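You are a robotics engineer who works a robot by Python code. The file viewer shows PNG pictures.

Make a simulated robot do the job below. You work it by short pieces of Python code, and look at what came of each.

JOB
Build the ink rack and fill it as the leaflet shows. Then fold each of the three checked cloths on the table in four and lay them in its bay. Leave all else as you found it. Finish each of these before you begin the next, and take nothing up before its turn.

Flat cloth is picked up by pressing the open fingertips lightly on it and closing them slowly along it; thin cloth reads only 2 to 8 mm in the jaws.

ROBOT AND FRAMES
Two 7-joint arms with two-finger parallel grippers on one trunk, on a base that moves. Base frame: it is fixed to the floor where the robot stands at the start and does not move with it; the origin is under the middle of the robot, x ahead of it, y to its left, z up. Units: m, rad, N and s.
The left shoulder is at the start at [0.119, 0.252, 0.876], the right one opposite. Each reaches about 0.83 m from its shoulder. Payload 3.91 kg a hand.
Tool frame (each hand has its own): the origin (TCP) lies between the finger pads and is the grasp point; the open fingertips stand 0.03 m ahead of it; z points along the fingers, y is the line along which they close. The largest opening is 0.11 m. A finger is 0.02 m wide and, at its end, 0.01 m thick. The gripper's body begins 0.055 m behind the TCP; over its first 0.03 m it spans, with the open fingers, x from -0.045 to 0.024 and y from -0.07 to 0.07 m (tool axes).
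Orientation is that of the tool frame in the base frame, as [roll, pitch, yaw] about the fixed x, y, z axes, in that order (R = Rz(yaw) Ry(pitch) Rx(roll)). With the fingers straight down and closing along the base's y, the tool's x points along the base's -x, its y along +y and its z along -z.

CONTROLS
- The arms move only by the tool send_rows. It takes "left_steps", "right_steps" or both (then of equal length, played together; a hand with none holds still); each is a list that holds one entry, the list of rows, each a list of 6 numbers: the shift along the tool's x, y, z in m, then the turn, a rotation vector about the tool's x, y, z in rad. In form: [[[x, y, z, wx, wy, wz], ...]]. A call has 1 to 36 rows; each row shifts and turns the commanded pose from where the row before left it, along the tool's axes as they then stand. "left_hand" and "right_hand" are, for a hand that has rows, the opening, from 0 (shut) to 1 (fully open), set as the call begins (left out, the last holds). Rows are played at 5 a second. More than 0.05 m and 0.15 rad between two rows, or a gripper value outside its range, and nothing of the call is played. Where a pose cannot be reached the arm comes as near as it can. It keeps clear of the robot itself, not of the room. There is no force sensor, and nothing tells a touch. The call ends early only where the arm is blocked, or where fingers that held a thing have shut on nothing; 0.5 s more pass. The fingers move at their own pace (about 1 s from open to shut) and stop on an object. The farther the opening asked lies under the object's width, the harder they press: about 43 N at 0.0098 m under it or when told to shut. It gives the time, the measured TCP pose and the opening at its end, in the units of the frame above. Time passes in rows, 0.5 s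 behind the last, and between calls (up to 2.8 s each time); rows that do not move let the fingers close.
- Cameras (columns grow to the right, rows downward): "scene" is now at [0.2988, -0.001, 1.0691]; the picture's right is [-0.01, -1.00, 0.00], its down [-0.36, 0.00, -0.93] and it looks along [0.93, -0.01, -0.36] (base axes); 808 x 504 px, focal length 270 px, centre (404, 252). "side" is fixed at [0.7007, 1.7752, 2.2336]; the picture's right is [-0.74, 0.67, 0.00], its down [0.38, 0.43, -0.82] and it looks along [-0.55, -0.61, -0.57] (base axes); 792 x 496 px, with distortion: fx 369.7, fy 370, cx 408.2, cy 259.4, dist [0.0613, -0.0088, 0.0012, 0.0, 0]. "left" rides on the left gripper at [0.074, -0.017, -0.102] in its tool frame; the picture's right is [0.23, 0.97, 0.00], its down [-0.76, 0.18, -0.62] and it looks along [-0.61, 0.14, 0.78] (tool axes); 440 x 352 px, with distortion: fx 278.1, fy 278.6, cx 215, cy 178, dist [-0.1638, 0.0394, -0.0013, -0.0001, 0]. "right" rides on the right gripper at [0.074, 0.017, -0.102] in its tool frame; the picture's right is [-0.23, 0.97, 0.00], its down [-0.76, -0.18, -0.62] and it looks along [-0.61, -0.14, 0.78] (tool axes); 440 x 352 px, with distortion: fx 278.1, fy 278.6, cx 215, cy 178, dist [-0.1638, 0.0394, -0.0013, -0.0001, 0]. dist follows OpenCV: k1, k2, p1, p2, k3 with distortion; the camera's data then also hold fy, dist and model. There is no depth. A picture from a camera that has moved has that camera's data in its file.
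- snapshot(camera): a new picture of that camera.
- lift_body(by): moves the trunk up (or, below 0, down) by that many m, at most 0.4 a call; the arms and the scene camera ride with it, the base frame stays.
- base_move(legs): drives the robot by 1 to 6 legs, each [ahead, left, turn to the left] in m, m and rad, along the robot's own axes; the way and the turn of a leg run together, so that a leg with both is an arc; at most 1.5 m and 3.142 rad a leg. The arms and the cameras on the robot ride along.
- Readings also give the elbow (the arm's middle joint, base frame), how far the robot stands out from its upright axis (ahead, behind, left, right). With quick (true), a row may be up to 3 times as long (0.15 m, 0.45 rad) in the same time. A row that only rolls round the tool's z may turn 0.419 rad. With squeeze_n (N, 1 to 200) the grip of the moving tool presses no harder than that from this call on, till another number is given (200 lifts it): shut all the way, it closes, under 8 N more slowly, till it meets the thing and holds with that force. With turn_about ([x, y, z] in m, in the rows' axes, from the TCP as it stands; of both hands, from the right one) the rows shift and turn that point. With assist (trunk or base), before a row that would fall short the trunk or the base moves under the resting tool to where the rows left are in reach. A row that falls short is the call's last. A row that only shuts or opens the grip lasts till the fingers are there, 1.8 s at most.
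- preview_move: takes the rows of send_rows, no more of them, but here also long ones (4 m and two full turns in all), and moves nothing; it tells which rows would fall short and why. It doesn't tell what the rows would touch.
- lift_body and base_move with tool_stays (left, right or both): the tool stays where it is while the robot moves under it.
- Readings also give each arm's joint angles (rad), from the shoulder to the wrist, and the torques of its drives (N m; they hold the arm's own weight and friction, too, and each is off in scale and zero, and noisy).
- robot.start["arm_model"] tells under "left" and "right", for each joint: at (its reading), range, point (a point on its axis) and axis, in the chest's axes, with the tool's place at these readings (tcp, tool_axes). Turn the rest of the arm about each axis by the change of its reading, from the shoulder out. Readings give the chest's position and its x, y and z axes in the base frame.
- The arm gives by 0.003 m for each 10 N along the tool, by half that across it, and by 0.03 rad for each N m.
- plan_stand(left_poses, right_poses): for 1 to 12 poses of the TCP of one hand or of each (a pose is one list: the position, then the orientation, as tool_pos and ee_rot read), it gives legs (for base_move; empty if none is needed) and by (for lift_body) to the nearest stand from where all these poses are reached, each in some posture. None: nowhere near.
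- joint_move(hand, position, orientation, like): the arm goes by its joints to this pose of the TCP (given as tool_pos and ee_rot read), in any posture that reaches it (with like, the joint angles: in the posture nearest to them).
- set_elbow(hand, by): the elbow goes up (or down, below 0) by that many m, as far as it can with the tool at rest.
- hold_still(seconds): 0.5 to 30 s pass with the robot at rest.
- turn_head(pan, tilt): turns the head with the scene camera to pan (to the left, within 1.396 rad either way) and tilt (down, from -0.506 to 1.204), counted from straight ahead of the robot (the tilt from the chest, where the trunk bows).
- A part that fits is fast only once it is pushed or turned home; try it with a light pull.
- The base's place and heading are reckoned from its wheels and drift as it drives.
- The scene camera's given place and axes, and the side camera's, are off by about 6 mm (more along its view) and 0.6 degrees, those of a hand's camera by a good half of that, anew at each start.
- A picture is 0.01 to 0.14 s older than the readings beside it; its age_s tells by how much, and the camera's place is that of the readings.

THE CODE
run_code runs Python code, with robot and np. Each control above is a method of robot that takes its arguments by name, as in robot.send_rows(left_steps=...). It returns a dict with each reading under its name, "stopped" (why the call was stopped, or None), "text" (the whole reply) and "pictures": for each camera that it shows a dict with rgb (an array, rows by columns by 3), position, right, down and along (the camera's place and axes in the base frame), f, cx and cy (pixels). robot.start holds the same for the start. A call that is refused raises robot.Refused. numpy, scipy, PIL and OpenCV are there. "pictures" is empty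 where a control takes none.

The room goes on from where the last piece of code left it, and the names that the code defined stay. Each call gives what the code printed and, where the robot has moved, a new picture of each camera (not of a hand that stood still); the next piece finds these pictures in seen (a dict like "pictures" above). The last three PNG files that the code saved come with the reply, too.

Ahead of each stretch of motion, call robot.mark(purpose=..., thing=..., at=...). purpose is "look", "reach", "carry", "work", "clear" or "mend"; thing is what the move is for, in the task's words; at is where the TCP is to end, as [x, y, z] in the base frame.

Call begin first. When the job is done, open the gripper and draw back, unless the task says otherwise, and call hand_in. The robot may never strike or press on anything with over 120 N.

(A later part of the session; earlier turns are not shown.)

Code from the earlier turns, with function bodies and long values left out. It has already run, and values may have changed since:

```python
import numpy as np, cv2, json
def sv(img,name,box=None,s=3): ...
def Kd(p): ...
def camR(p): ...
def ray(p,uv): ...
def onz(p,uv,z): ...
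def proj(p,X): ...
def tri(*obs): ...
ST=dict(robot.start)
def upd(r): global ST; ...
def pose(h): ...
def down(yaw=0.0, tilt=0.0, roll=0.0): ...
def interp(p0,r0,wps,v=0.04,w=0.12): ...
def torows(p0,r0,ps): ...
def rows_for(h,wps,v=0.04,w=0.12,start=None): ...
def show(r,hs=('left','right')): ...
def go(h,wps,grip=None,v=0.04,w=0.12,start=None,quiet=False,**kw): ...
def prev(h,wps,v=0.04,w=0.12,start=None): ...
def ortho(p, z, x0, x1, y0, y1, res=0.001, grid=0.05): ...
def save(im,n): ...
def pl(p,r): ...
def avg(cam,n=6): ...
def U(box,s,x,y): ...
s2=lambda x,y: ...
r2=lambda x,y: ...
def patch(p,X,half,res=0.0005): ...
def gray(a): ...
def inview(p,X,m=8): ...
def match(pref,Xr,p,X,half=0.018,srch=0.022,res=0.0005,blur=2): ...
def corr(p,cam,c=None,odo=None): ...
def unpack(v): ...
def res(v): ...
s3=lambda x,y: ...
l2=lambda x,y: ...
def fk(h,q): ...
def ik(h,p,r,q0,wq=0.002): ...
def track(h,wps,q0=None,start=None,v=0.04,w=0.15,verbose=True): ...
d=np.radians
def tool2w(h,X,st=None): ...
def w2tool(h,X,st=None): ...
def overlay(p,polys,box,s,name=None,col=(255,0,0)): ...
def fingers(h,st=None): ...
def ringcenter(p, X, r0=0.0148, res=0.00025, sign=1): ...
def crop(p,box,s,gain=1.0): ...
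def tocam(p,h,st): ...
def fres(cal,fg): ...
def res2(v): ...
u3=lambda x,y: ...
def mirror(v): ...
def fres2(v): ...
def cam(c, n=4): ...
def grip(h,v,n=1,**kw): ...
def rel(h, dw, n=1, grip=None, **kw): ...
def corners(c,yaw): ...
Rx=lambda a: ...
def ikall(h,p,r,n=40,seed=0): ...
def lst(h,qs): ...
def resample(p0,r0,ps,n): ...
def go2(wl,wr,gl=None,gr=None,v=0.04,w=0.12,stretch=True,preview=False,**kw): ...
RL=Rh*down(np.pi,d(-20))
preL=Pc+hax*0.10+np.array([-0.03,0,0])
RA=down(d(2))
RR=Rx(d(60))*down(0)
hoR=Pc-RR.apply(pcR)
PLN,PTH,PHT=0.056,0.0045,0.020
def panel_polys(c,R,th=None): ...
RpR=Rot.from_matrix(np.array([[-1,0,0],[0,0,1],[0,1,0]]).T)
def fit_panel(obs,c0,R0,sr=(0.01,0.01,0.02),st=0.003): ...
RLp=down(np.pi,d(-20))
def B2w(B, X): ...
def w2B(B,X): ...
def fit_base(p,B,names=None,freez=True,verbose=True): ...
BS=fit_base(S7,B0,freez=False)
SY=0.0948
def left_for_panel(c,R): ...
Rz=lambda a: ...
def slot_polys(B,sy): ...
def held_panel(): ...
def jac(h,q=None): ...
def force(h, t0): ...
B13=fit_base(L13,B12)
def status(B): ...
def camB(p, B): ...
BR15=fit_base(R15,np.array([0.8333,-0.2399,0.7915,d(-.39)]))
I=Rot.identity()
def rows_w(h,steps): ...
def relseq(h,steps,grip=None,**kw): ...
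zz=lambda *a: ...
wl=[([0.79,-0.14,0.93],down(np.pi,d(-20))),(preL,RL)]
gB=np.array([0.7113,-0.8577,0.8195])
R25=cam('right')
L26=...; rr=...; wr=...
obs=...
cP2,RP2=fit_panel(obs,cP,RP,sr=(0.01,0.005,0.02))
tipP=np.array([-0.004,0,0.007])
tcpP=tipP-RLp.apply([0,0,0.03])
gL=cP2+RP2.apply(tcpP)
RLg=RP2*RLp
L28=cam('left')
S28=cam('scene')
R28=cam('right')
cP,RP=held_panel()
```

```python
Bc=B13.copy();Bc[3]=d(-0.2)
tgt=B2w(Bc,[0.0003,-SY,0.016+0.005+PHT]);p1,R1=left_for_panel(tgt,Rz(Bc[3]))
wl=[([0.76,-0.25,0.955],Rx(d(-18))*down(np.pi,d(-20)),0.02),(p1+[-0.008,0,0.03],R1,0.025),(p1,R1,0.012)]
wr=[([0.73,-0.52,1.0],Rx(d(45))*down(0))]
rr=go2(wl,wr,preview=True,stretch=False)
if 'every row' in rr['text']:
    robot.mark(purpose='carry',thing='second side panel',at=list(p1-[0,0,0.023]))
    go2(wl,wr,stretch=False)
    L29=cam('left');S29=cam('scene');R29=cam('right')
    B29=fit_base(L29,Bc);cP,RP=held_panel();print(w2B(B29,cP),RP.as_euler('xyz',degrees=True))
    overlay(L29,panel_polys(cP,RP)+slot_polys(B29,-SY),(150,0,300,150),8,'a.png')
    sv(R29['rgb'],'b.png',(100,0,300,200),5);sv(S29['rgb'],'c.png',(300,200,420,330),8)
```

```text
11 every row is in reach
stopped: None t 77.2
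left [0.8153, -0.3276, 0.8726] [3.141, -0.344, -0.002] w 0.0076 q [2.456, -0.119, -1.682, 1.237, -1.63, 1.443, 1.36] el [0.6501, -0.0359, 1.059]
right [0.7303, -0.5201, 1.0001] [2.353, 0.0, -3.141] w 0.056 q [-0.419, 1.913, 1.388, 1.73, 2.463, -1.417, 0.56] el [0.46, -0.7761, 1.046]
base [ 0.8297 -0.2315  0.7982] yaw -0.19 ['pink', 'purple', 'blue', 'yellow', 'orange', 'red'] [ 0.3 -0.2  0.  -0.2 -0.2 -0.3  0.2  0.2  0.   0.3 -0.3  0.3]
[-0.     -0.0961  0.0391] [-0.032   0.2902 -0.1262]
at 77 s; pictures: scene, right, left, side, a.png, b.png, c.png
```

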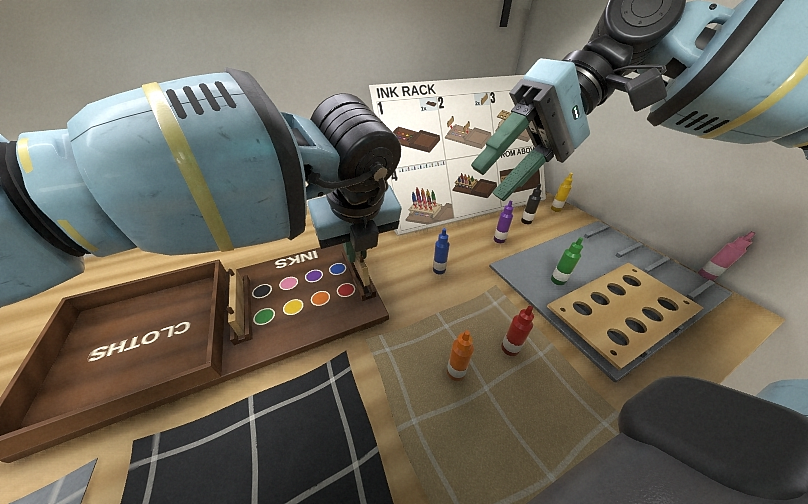

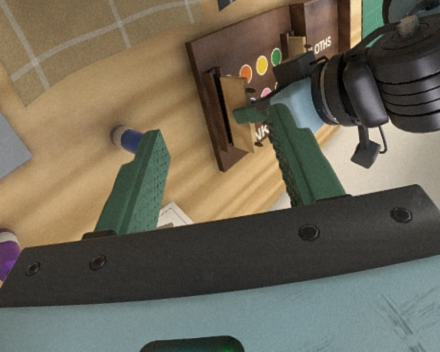

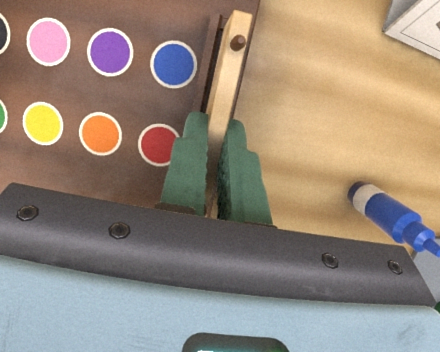

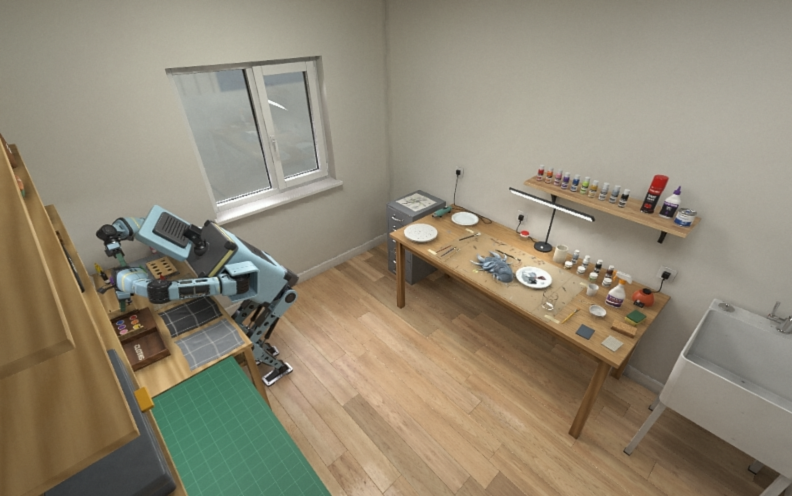

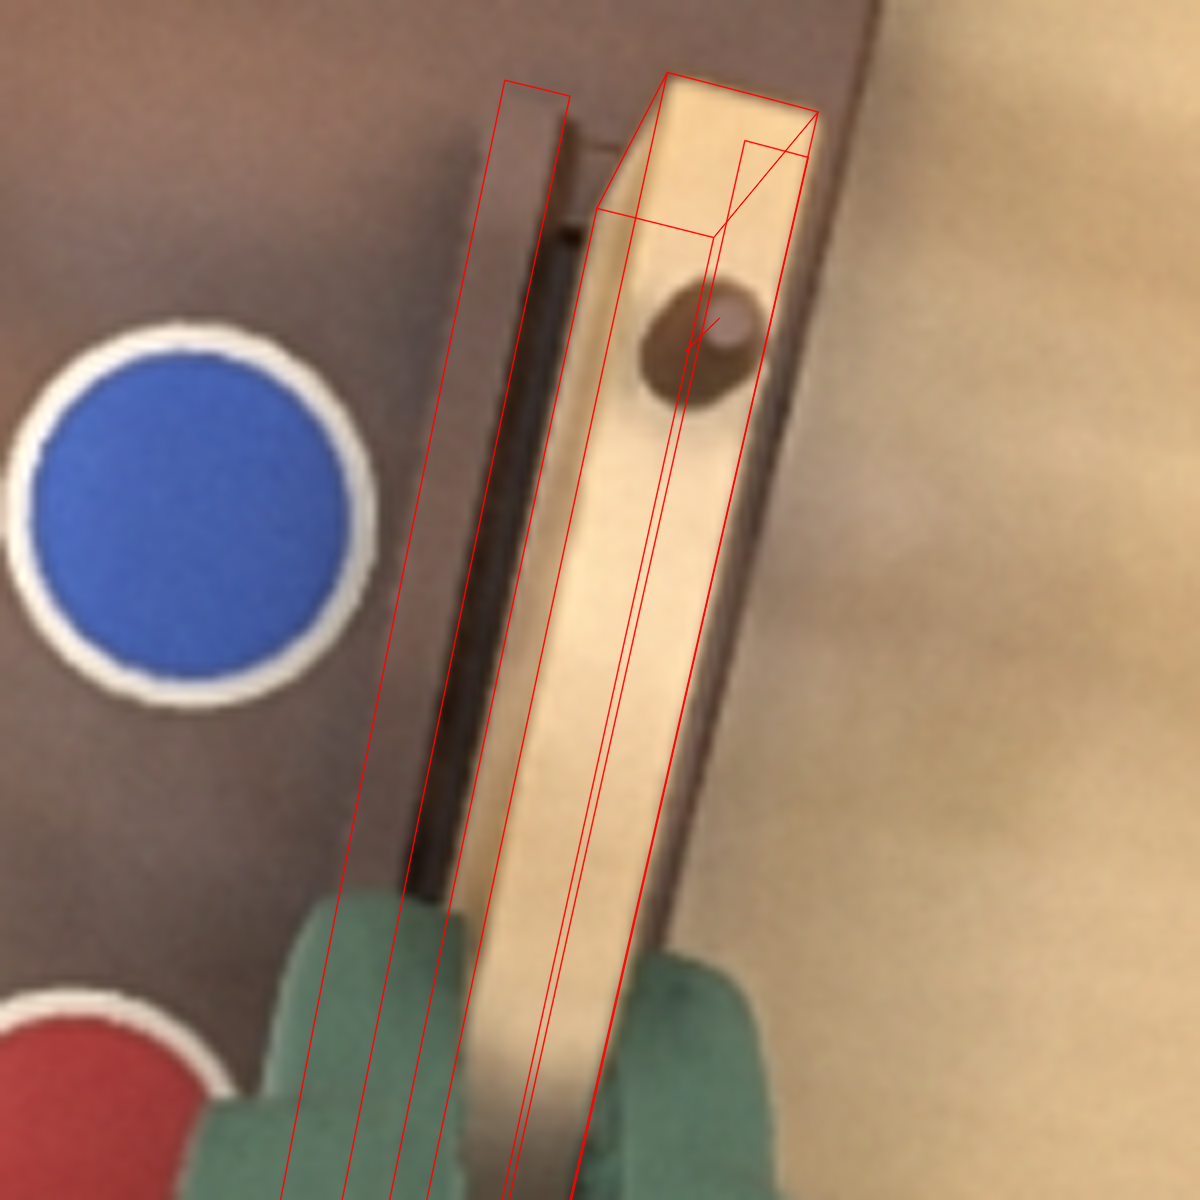

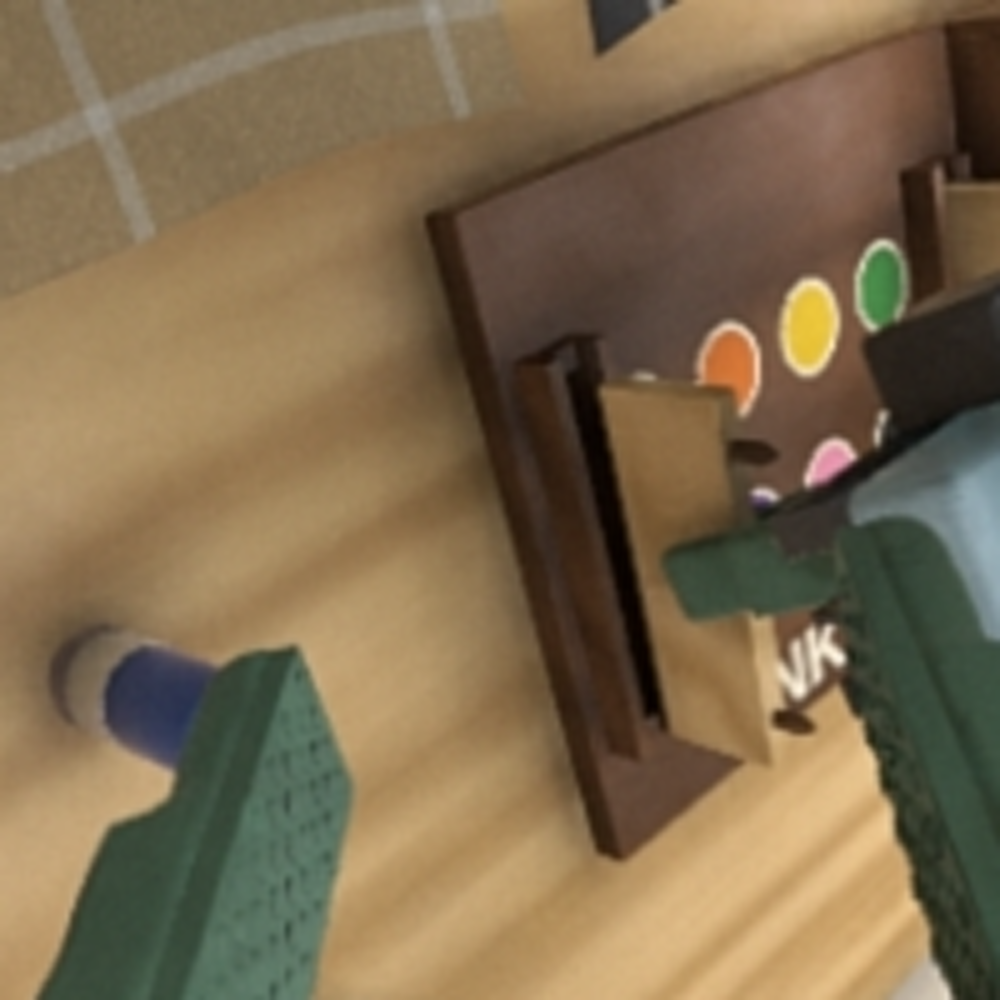

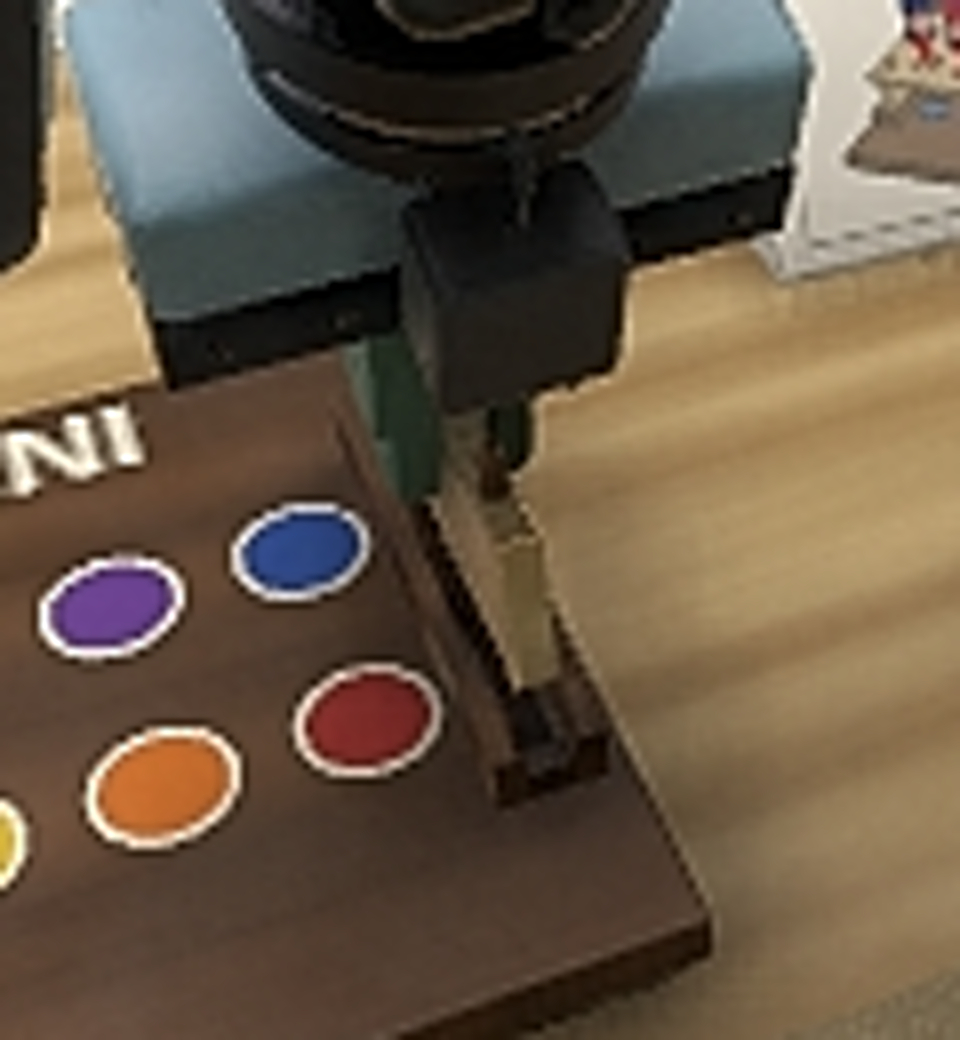

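```python
t0=np.array(ST['left_joint torques'])
robot.mark(purpose='work',thing='second side panel',at=list(pose('left')[0]-[0,0,0.022]))
relseq('left',[[0.0002,0.0015,-0.004]]+zz(-.004,-.004,-.004,-.003))
L30,B30=status(B29)
if force('left',t0)[2]>-6:
    relseq('left',zz(-.004,-.004,-.004,-.004,-.003))
    L31,B31=status(B29)
S31=cam('scene',8);R31=cam('right');c2=np.array([0,-SY,PHT])
b=fit_base(R31,BR15,['green','yellow','orange','pink']);bs=fit_base(S31,BS)
save(np.hstack([overlay(camB(S31,bs),panel_polys(c2,I),(330,240,400,315),14),overlay(camB(R31,b),panel_polys(c2,I),(190,60,280,177),9)[:1050]]),'a.png')
```

```text
stopped: None t 78.5
left [0.8161, -0.3266, 0.8537] [3.141, -0.344, -0.002] w 0.0076 q [2.428, -0.115, -1.703, 1.251, -1.655, 1.419, 1.374] el [0.653, -0.0351, 1.049]
tq [18.68, 1.83, 8.32, -2.09, -0.41, -0.17, 0.09]
F [-0.2 -1.6  0.2  0.3  0.   0.1] panel(model) in base [ 0.0003 -0.0946  0.0203] base [ 0.8301 -0.2321  0.7981 -0.0028] by joints [ 0.0008 -0.0951  0.0202]
stopped: None t 79.6
left [0.8157, -0.3265, 0.849] [3.138, -0.358, 0.002] w 0.0076 q [2.419, -0.113, -1.71, 1.262, -1.676, 1.405, 1.391] el [0.6541, -0.0341, 1.0459]
tq [4.96, -0.83, 0.97, 0.22, 1.61, -0.02, 0.03]
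F [  0.4  -3.3 -26.7   0.3   0.4   0.1] panel(model) in base [ 0.0004 -0.0947  0.0155] base [ 0.8301 -0.2319  0.7985 -0.0024] by joints [ 0.0009 -0.0951  0.0157]
base [ 0.83   -0.2434  0.7934] yaw -0.81 ['green', 'yellow', 'orange', 'pink'] [ 0.5  0.   0.2  0.  -0.2  0.2 -0.8 -0.8]
base [ 0.8291 -0.2355  0.7955] yaw -0.45 ['black', 'pink', 'purple', 'blue', 'green', 'yellow', 'orange', 'red'] [ 0.  -0.1  0.  -0.1 -0.1 -0.1 -0.  -0.1  0.   0.1 -0.   0.1  0.   0.1
 -0.   0.1]
at 80 s; pictures: scene, left, side, a.png
```

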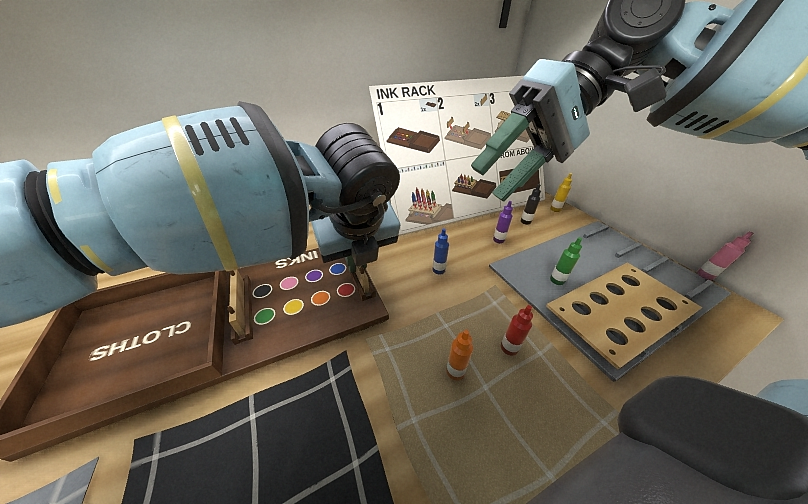

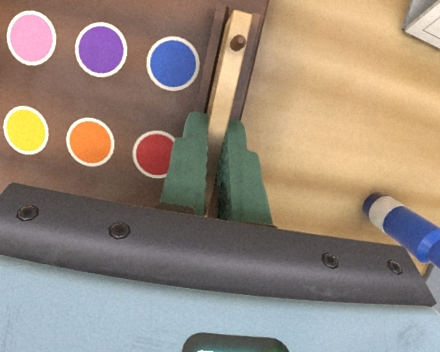

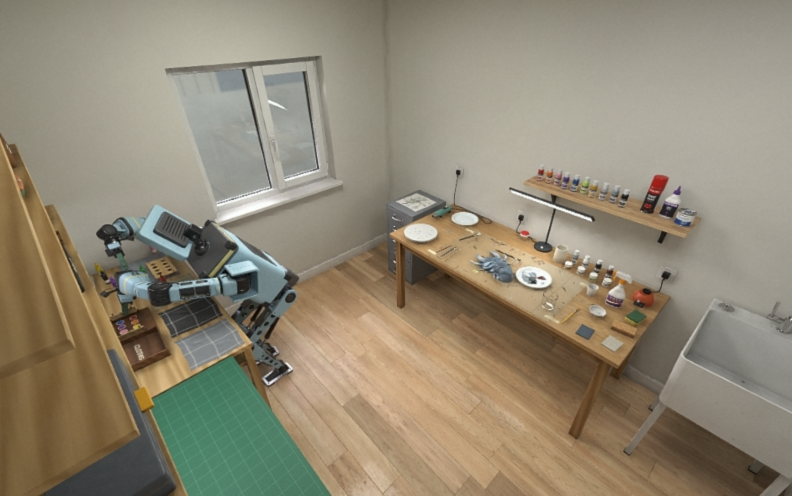

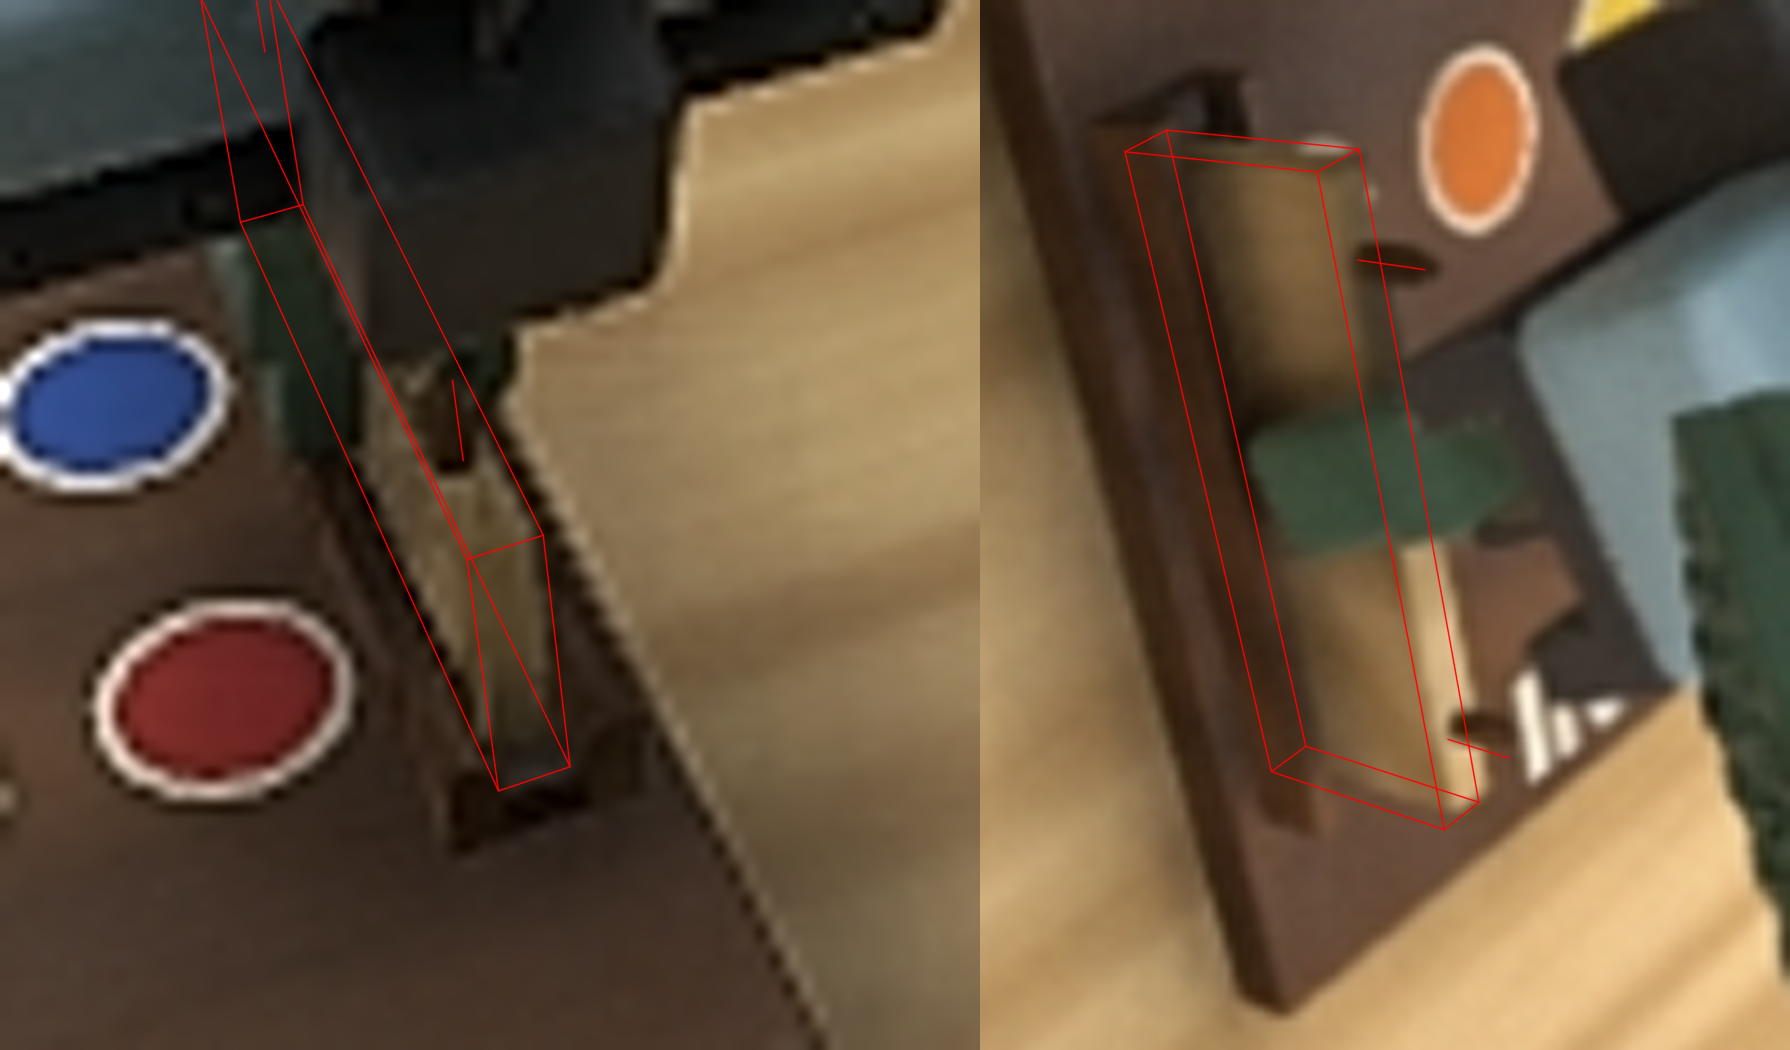

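```python
relseq('left',zz(.005,.005,.005,.0035))
L32,B32=status(B29)
```

```text
stopped: None t 80.8
left [0.8163, -0.3265, 0.8533] [3.142, -0.342, -0.002] w 0.0076 q [2.424, -0.115, -1.7, 1.25, -1.656, 1.421, 1.374] el [0.653, -0.0351, 1.0479]
tq [19.93, 2.12, 8.51, -2.14, -0.4, -0.01, 0.0]
F [-0.7 -0.5  2.2  0.3  0.1  0. ] panel(model) in base [ 0.0006 -0.0945  0.0194] base [ 0.83   -0.232   0.7986 -0.0031] by joints [ 0.0009 -0.095   0.0198]
at 81 s; pictures: scene, left, side
```

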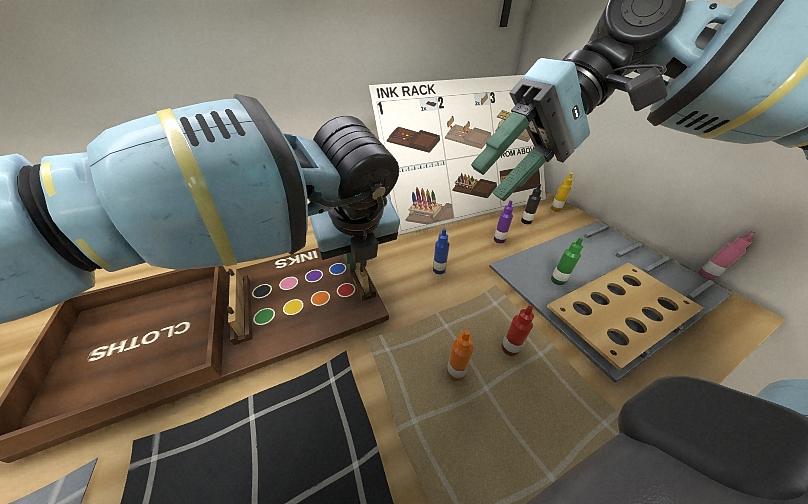

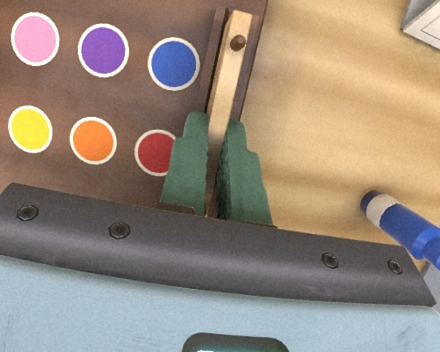

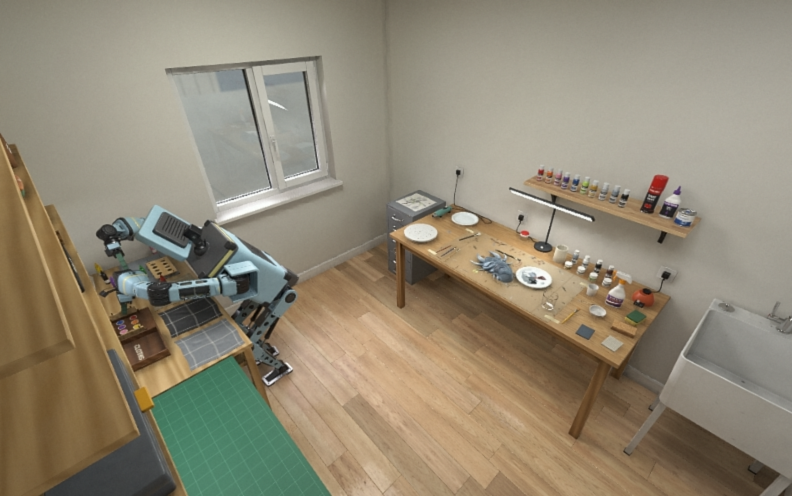

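```python
relseq('left',zz(.006,.006,0,-.006,-.006,-.004,-.004,-.004,-.004,-.004,0))
L33,B33=status(B29)
relseq('left',zz(.005,.005,.005))
robot.mark(purpose='clear',thing='second side panel',at=list(pose('left')[0]+[0,0,0.05]))
grip('left',0.018/0.11)
relseq('left',[[-0.002,0,0.012],[-0.004,0,0.02]])
L34=cam('left');S34=cam('scene',8);B34=fit_base(L34,B29);bs=fit_base(S34,BS)
save(np.hstack([overlay(camB(L34,B34),panel_polys(c2,I),(160,0,290,210),5),overlay(camB(S34,bs),panel_polys(c2,I),(330,240,400,315),14)]),'a.png')
save(ortho(S34,0.803,0.49,0.66,-0.83,-0.56,0.0002,0.02),'b.png')
```

```text
stopped: None t 83.1
left [0.816, -0.3264, 0.8486] [3.137, -0.359, 0.002] w 0.0076 q [2.414, -0.112, -1.707, 1.262, -1.681, 1.407, 1.389] el [0.6539, -0.034, 1.0449]
tq [3.58, -0.07, -1.06, 0.42, 1.67, 0.21, 0.08]
F [  0.3  -1.1 -31.1   0.2   0.1   0.1] panel(model) in base [ 0.0008 -0.0947  0.0154] base [ 0.83   -0.2319  0.7981 -0.0025] by joints [ 0.0012 -0.095   0.0153]
stopped: None t 84.0
left [0.8165, -0.3264, 0.8498] [3.14, -0.349, -0.002] w 0.0076 q [2.417, -0.112, -1.703, 1.258, -1.67, 1.414, 1.381] el [0.6541, -0.0338, 1.046]
tq [17.48, 1.59, 7.03, -2.33, -0.05, 0.17, -0.02]
stopped: None t 84.7
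left [0.8167, -0.3266, 0.8484] [-3.14, -0.345, -0.004] w 0.0176 q [2.416, -0.115, -1.703, 1.251, -1.669, 1.415, 1.375] el [0.6539, -0.0352, 1.045]
stopped: None t 85.6
left [0.8108, -0.3265, 0.8803] [-3.14, -0.344, -0.004] w 0.0176 q [2.478, -0.112, -1.681, 1.258, -1.613, 1.449, 1.368] el [0.649, -0.0339, 1.065]
tq [18.65, 1.62, 8.54, -2.87, -0.35, -0.04, 0.01]
base [ 0.8301 -0.2317  0.7982] yaw -0.23 ['pink', 'purple', 'blue', 'yellow', 'orange', 'red'] [ 0.3 -0.2 -0.  -0.2 -0.2 -0.2  0.2  0.2 -0.   0.3 -0.2  0.3]
base [ 0.8292 -0.2356  0.7955] yaw -0.44 ['black', 'pink', 'purple', 'blue', 'green', 'yellow', 'orange', 'red'] [ 0.  -0.1 -0.  -0.1 -0.  -0.  -0.1 -0.1  0.   0.1  0.   0.  -0.   0.1
 -0.   0.1]
at 86 s; pictures: scene, left, side, a.png, b.png
```

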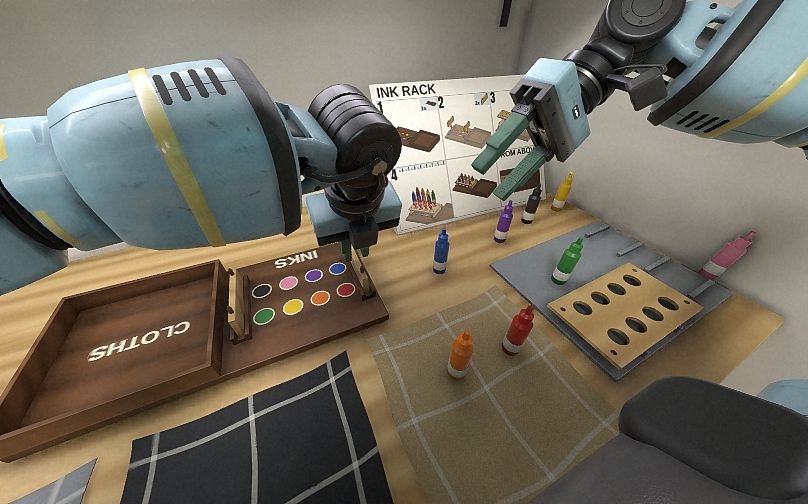

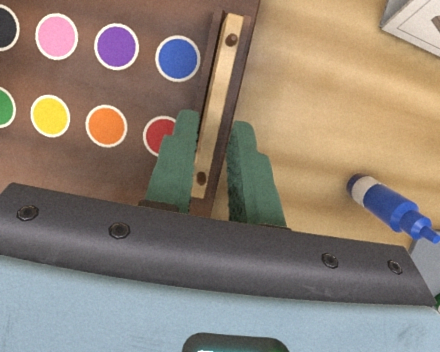

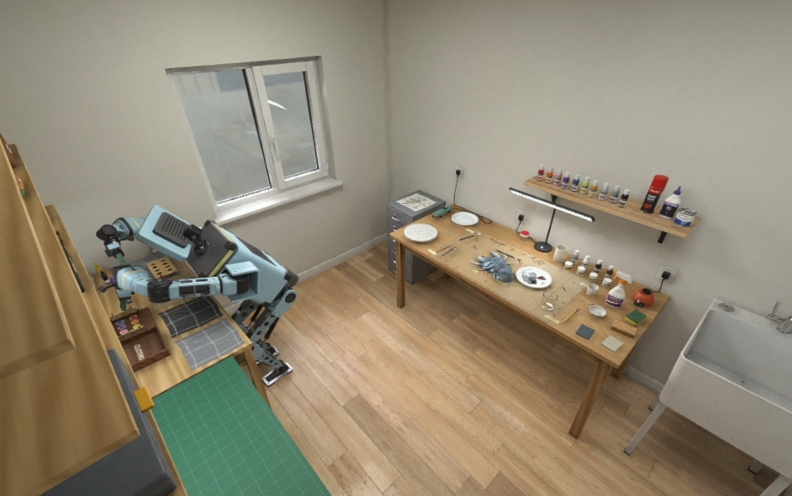

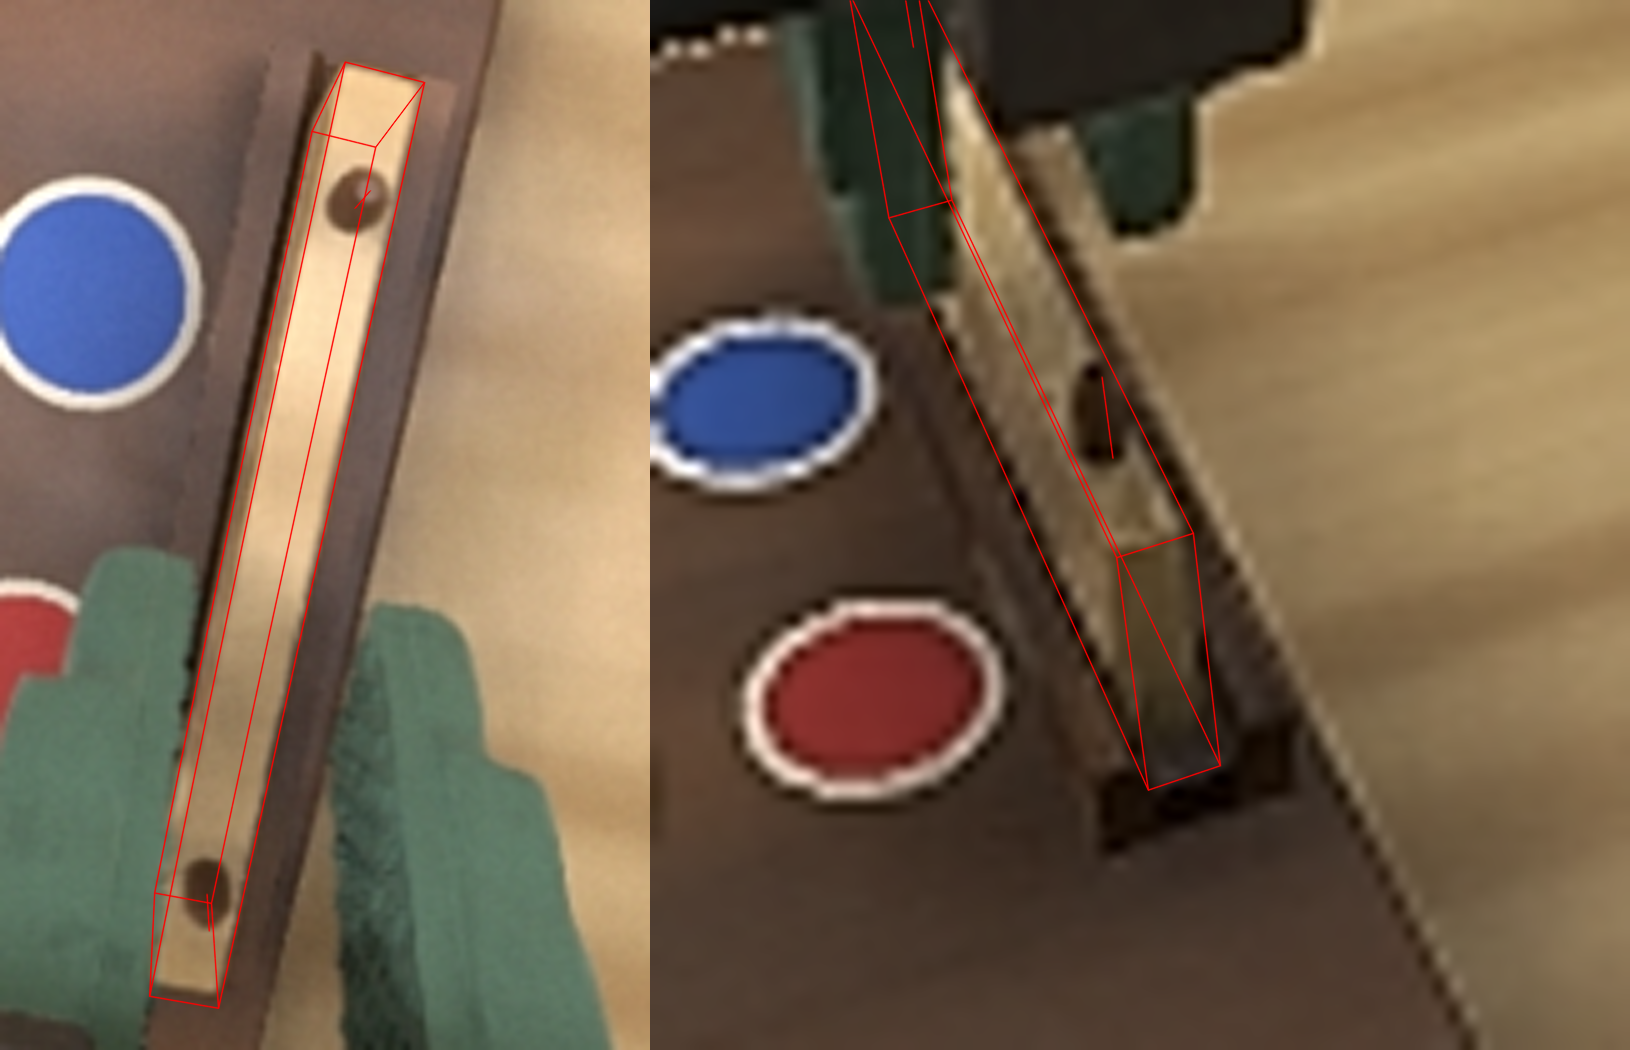

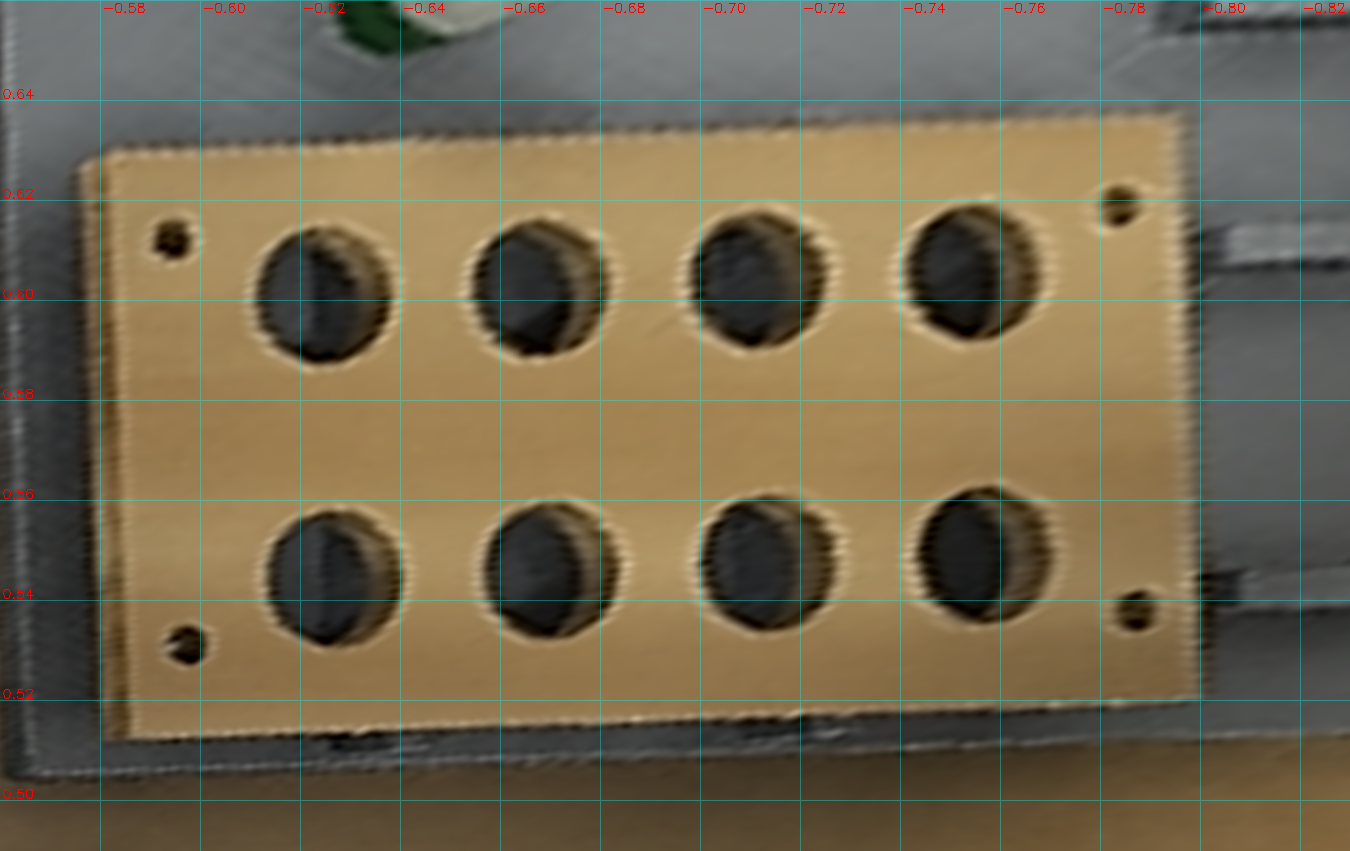

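```python
gT=np.array([0.5742,-0.7125,0.8195]);RT=down(d(92))
pT=np.array([0.831,-0.259,0.875]);RT2=down(d(90))
wr=[(gT+[0,0,0.11],RT),(gT,RT),(gT+[0,0,0.13],RT),([0.72,-0.45,0.96],RT2),(pT+[0,0,0.04],RT2),(pT,RT2)]
track('right',wr);prev('right',wr,v=0.05,w=0.15)
print('at rack');lst('right',[q for q in ikall('right',pT,RT2,30) if q[5]<0])
print('at plate');lst('right',[q for q in ikall('right',gT+[0,0,0.11],RT,40) if q[5]<0])
```

```text
[ 0.574 -0.712  0.93 ] err 0.0026 q [-1.14  1.38  2.22  2.12  1.84 -1.92 -1.18] margin 0.01 el [ 0.3  -0.8   1.01]
[ 0.574 -0.712  0.82 ] err 0.0000 q [-1.15  1.3   1.85  2.22  1.65 -1.58 -1.22] margin 0.00 el [ 0.28 -0.8   1.  ]
[ 0.574 -0.712  0.95 ] err 0.0000 q [-1.04  1.43  2.2   2.09  1.86 -2.01 -1.16] margin 0.00 el [ 0.31 -0.81  1.  ]
[ 0.72 -0.45  0.96] err 0.0020 q [-0.66  2.3   1.75  1.9   1.88 -1.87 -0.45] margin 0.14 el [ 0.57 -0.7   1.05]
[ 0.831 -0.259  0.915] err 0.1213 q [-0.69  2.57  1.57  1.71  1.76 -1.38 -0.42] margin 0.00 el [ 0.62 -0.63  1.05]
[ 0.831 -0.259  0.875] err 0.1172 q [-0.77  2.57  1.57  1.73  1.69 -1.35 -0.41] margin 0.00 el [ 0.63 -0.63  1.03]
31 right hand would fall short: row 10, 26, 27, 28, 29, 30 (row 10: joint 6 at its end (1 is at the shoulder); short by 0.006 m and 0.035 rad; the last pose is in reach with the trunk moved by -0.2 m; with assist the robot looks for a place from which the rows are in reach)
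at rack
[ 2.05  0.13 -1.04  1.29  1.25 -2.01 -0.52] m 0.00 el [ 0.67 -0.49  0.94]
[ 2.05  0.13 -1.04  1.29  1.25 -2.01 -0.52] m 0.00 el [ 0.67 -0.49  0.94]
[ 2.05  0.13 -1.04  1.29  1.25 -2.01 -0.52] m 0.00 el [ 0.67 -0.49  0.94]
at plate
[ 2.18 -0.14  1.08  2.12 -1.81 -2.    2.66] m 0.01 el [ 0.67 -0.45  0.98]
[ 2.17 -0.14  1.07  2.12 -1.81 -2.01  2.66] m 0.00 el [ 0.67 -0.45  0.98]
[ 2.17 -0.14  1.07  2.12 -1.81 -2.01  2.66] m 0.00 el [ 0.67 -0.45  0.98]
[ 2.17 -0.14  1.07  2.12 -1.81 -2.01  2.66] m 0.00 el [ 0.67 -0.45  0.98]
[ 2.17 -0.14  1.07  2.12 -1.81 -2.01  2.66] m 0.00 el [ 0.67 -0.45  0.98]
[ 2.17 -0.14  1.07  2.12 -1.81 -2.01  2.66] m 0.00 el [ 0.67 -0.45  0.98]
[-0.68  1.42  1.81  2.12  1.81 -2.01 -1.16] m 0.00 el [ 0.31 -0.81  0.98]
[-0.68  1.42  1.81  2.12  1.81 -2.01 -1.16] m 0.00 el [ 0.31 -0.81  0.98]
[-0.68  1.42  1.81  2.12  1.81 -2.01 -1.16] m 0.00 el [ 0.31 -0.81  0.98]
[ 2.14  1.74 -1.05  2.12  1.83 -1.95 -1.17] m 0.06 el [ 0.31 -0.81  1.  ]
[ 2.06  1.75 -0.98  2.12  1.84 -1.93 -1.18] m 0.08 el [ 0.3 -0.8  1. ]
[ 1.03  2.35 -0.48  2.12  2.21 -1.25 -1.5 ] m 0.22 el [ 0.28 -0.72  1.2 ]
at 86 s; pictures: scene, side
```

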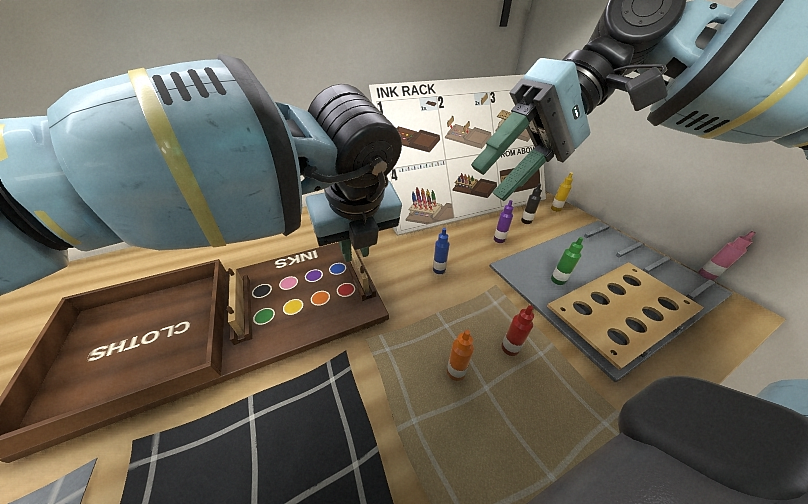

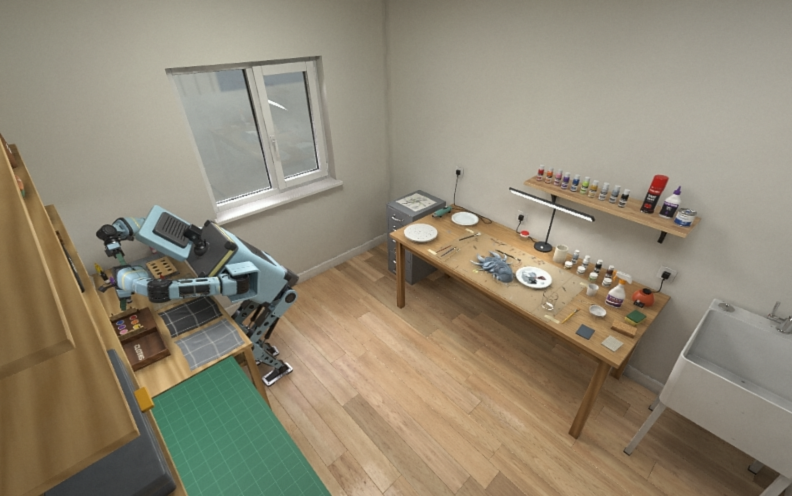

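```python
def jsim(h,q1,n=10):
    q0=np.array(ST[h+'_joint angles'])
    for t in np.linspace(0,1,n+1):
        p,r,pts=fk(h,q0+(np.array(q1)-q0)*t);print('%.1f'%t,'tcp',p.round(3),'z',r.apply([0,0,1]).round(2),'el',pts[3].round(2),'wr',pts[5].round(2))
qT,e,er=ik('right',gT+[0,0,0.095],RT,np.array([2.3,1.72,-1.2,2.12,1.8,-1.95,-1.17]));print(qT,e,er)
jsim('right',qT)
track('right',wr[1:],q0=qT,start=(gT+[0,0,0.095],RT))
```

```text
[ 2.287   1.7514 -1.2215  2.1394  1.797  -1.9323 -1.1744] 9.328879321322999e-07 4.229319279945392e-06
0.0 tcp [ 0.73 -0.52  1.  ] z [-0.    0.71 -0.7 ] el [ 0.46 -0.78  1.05] wr [ 0.73 -0.65  1.13]
0.1 tcp [ 0.714 -0.546  0.998] z [ 0.02  0.59 -0.81] el [ 0.44 -0.78  1.07] wr [ 0.71 -0.66  1.15]
0.2 tcp [ 0.697 -0.577  0.996] z [ 0.05  0.48 -0.88] el [ 0.41 -0.78  1.08] wr [ 0.69 -0.67  1.16]
0.3 tcp [ 0.677 -0.609  0.993] z [ 0.07  0.37 -0.93] el [ 0.39 -0.79  1.09] wr [ 0.66 -0.68  1.17]
0.4 tcp [ 0.656 -0.64   0.987] z [ 0.07  0.29 -0.96] el [ 0.36 -0.79  1.08] wr [ 0.64 -0.69  1.17]
0.5 tcp [ 0.635 -0.666  0.979] z [ 0.07  0.22 -0.97] el [ 0.34 -0.79  1.08] wr [ 0.62 -0.71  1.16]
0.6 tcp [ 0.615 -0.686  0.968] z [ 0.06  0.16 -0.98] el [ 0.32 -0.8   1.06] wr [ 0.6  -0.72  1.15]
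0.7 tcp [ 0.598 -0.701  0.954] z [ 0.05  0.12 -0.99] el [ 0.31 -0.8   1.04] wr [ 0.59 -0.72  1.14]
0.8 tcp [ 0.586 -0.709  0.94 ] z [ 0.03  0.08 -1.  ] el [ 0.3  -0.8   1.03] wr [ 0.58 -0.73  1.13]
0.9 tcp [ 0.578 -0.713  0.926] z [ 0.01  0.04 -1.  ] el [ 0.3  -0.8   1.01] wr [ 0.58 -0.72  1.12]
1.0 tcp [ 0.574 -0.712  0.915] z [-0. -0. -1.] el [ 0.3  -0.81  0.99] wr [ 0.57 -0.71  1.1 ]
[ 0.574 -0.712  0.82 ] err 0.0000 q [ 2.17  1.83 -1.44  2.22  1.63 -1.64 -1.21] margin 0.30 el [ 0.28 -0.8   0.99]
[ 0.574 -0.712  0.95 ] err 0.0001 q [ 2.1   1.72 -0.94  2.09  1.86 -2.01 -1.16] margin 0.00 el [ 0.31 -0.81  1.  ]
[ 0.72 -0.45  0.96] err 0.0005 q [ 2.48  0.84 -1.39  1.9   1.87 -1.87 -0.45] margin 0.14 el [ 0.57 -0.7   1.05]
[ 0.831 -0.259  0.915] err 0.0000 q [ 2.41  0.2  -1.49  1.25  1.72 -1.74 -0.5 ] margin 0.26 el [ 0.66 -0.51  1.05]
[ 0.831 -0.259  0.875] err 0.0000 q [ 2.35  0.22 -1.52  1.29  1.68 -1.68 -0.48] margin 0.32 el [ 0.66 -0.52  1.03]
at 86 s; pictures: none, as the robot has not moved
```

```python
wl=[([0.80,-0.31,0.93],None),([0.81,-0.15,0.97],Rx(d(-25))*down(np.pi,d(-20))),([0.82,0.0,0.97],Rx(d(-50))*down(np.pi,d(-20)))]
rr=prev('left',wl)
robot.mark(purpose='clear',thing='second side panel',at=[0.82,0.0,0.97])
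if 'every row' in rr['text']: go('left',wl,grip=0.05/0.11)
robot.mark(purpose='reach',thing='top plate',at=list(gT))
r=upd(robot.joint_move(hand='right',position=[float(a) for a in gT+[0,0,0.095]],orientation=[float(a) for a in RT.as_euler('xyz')],like=[float(a) for a in qT]));show(r)
R35=cam('right');save(ortho(R35,0.802,0.49,0.66,-0.83,-0.56,0.0002,0.02),'a.png')
prev('right',wr[1:],v=0.04,w=0.15);
```

```text
11 every row is in reach
stopped: None t 88.2
left [0.821, -0.0002, 0.97] [2.237, -0.22, 0.267] w 0.0498 q [2.203, 1.061, -1.25, 1.784, -1.129, 1.028, 0.836] el [0.518, 0.3089, 0.99]
stopped: None t 94.5
left [0.8208, 0.0005, 0.9703] [2.239, -0.22, 0.267] w 0.0498 q [2.204, 1.061, -1.25, 1.782, -1.131, 1.031, 0.838] el [0.518, 0.3089, 0.99]
right [0.574, -0.7129, 0.9144] [-3.141, 0.0, -1.536] w 0.056 q [2.128, 1.766, -1.087, 2.138, 1.81, -1.897, -1.187] el [0.2991, -0.8038, 0.999]
22 right hand would fall short: row 18, 19, 20, 21 (row 18: joint 2 at its end (1 is at the shoulder); short by 0.015 m and 0.0 rad; another posture of the arm reaches the last pose; with assist the robot looks for a place from which the rows are in reach)
at 95 s; pictures: scene, right, left, side, a.png
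```

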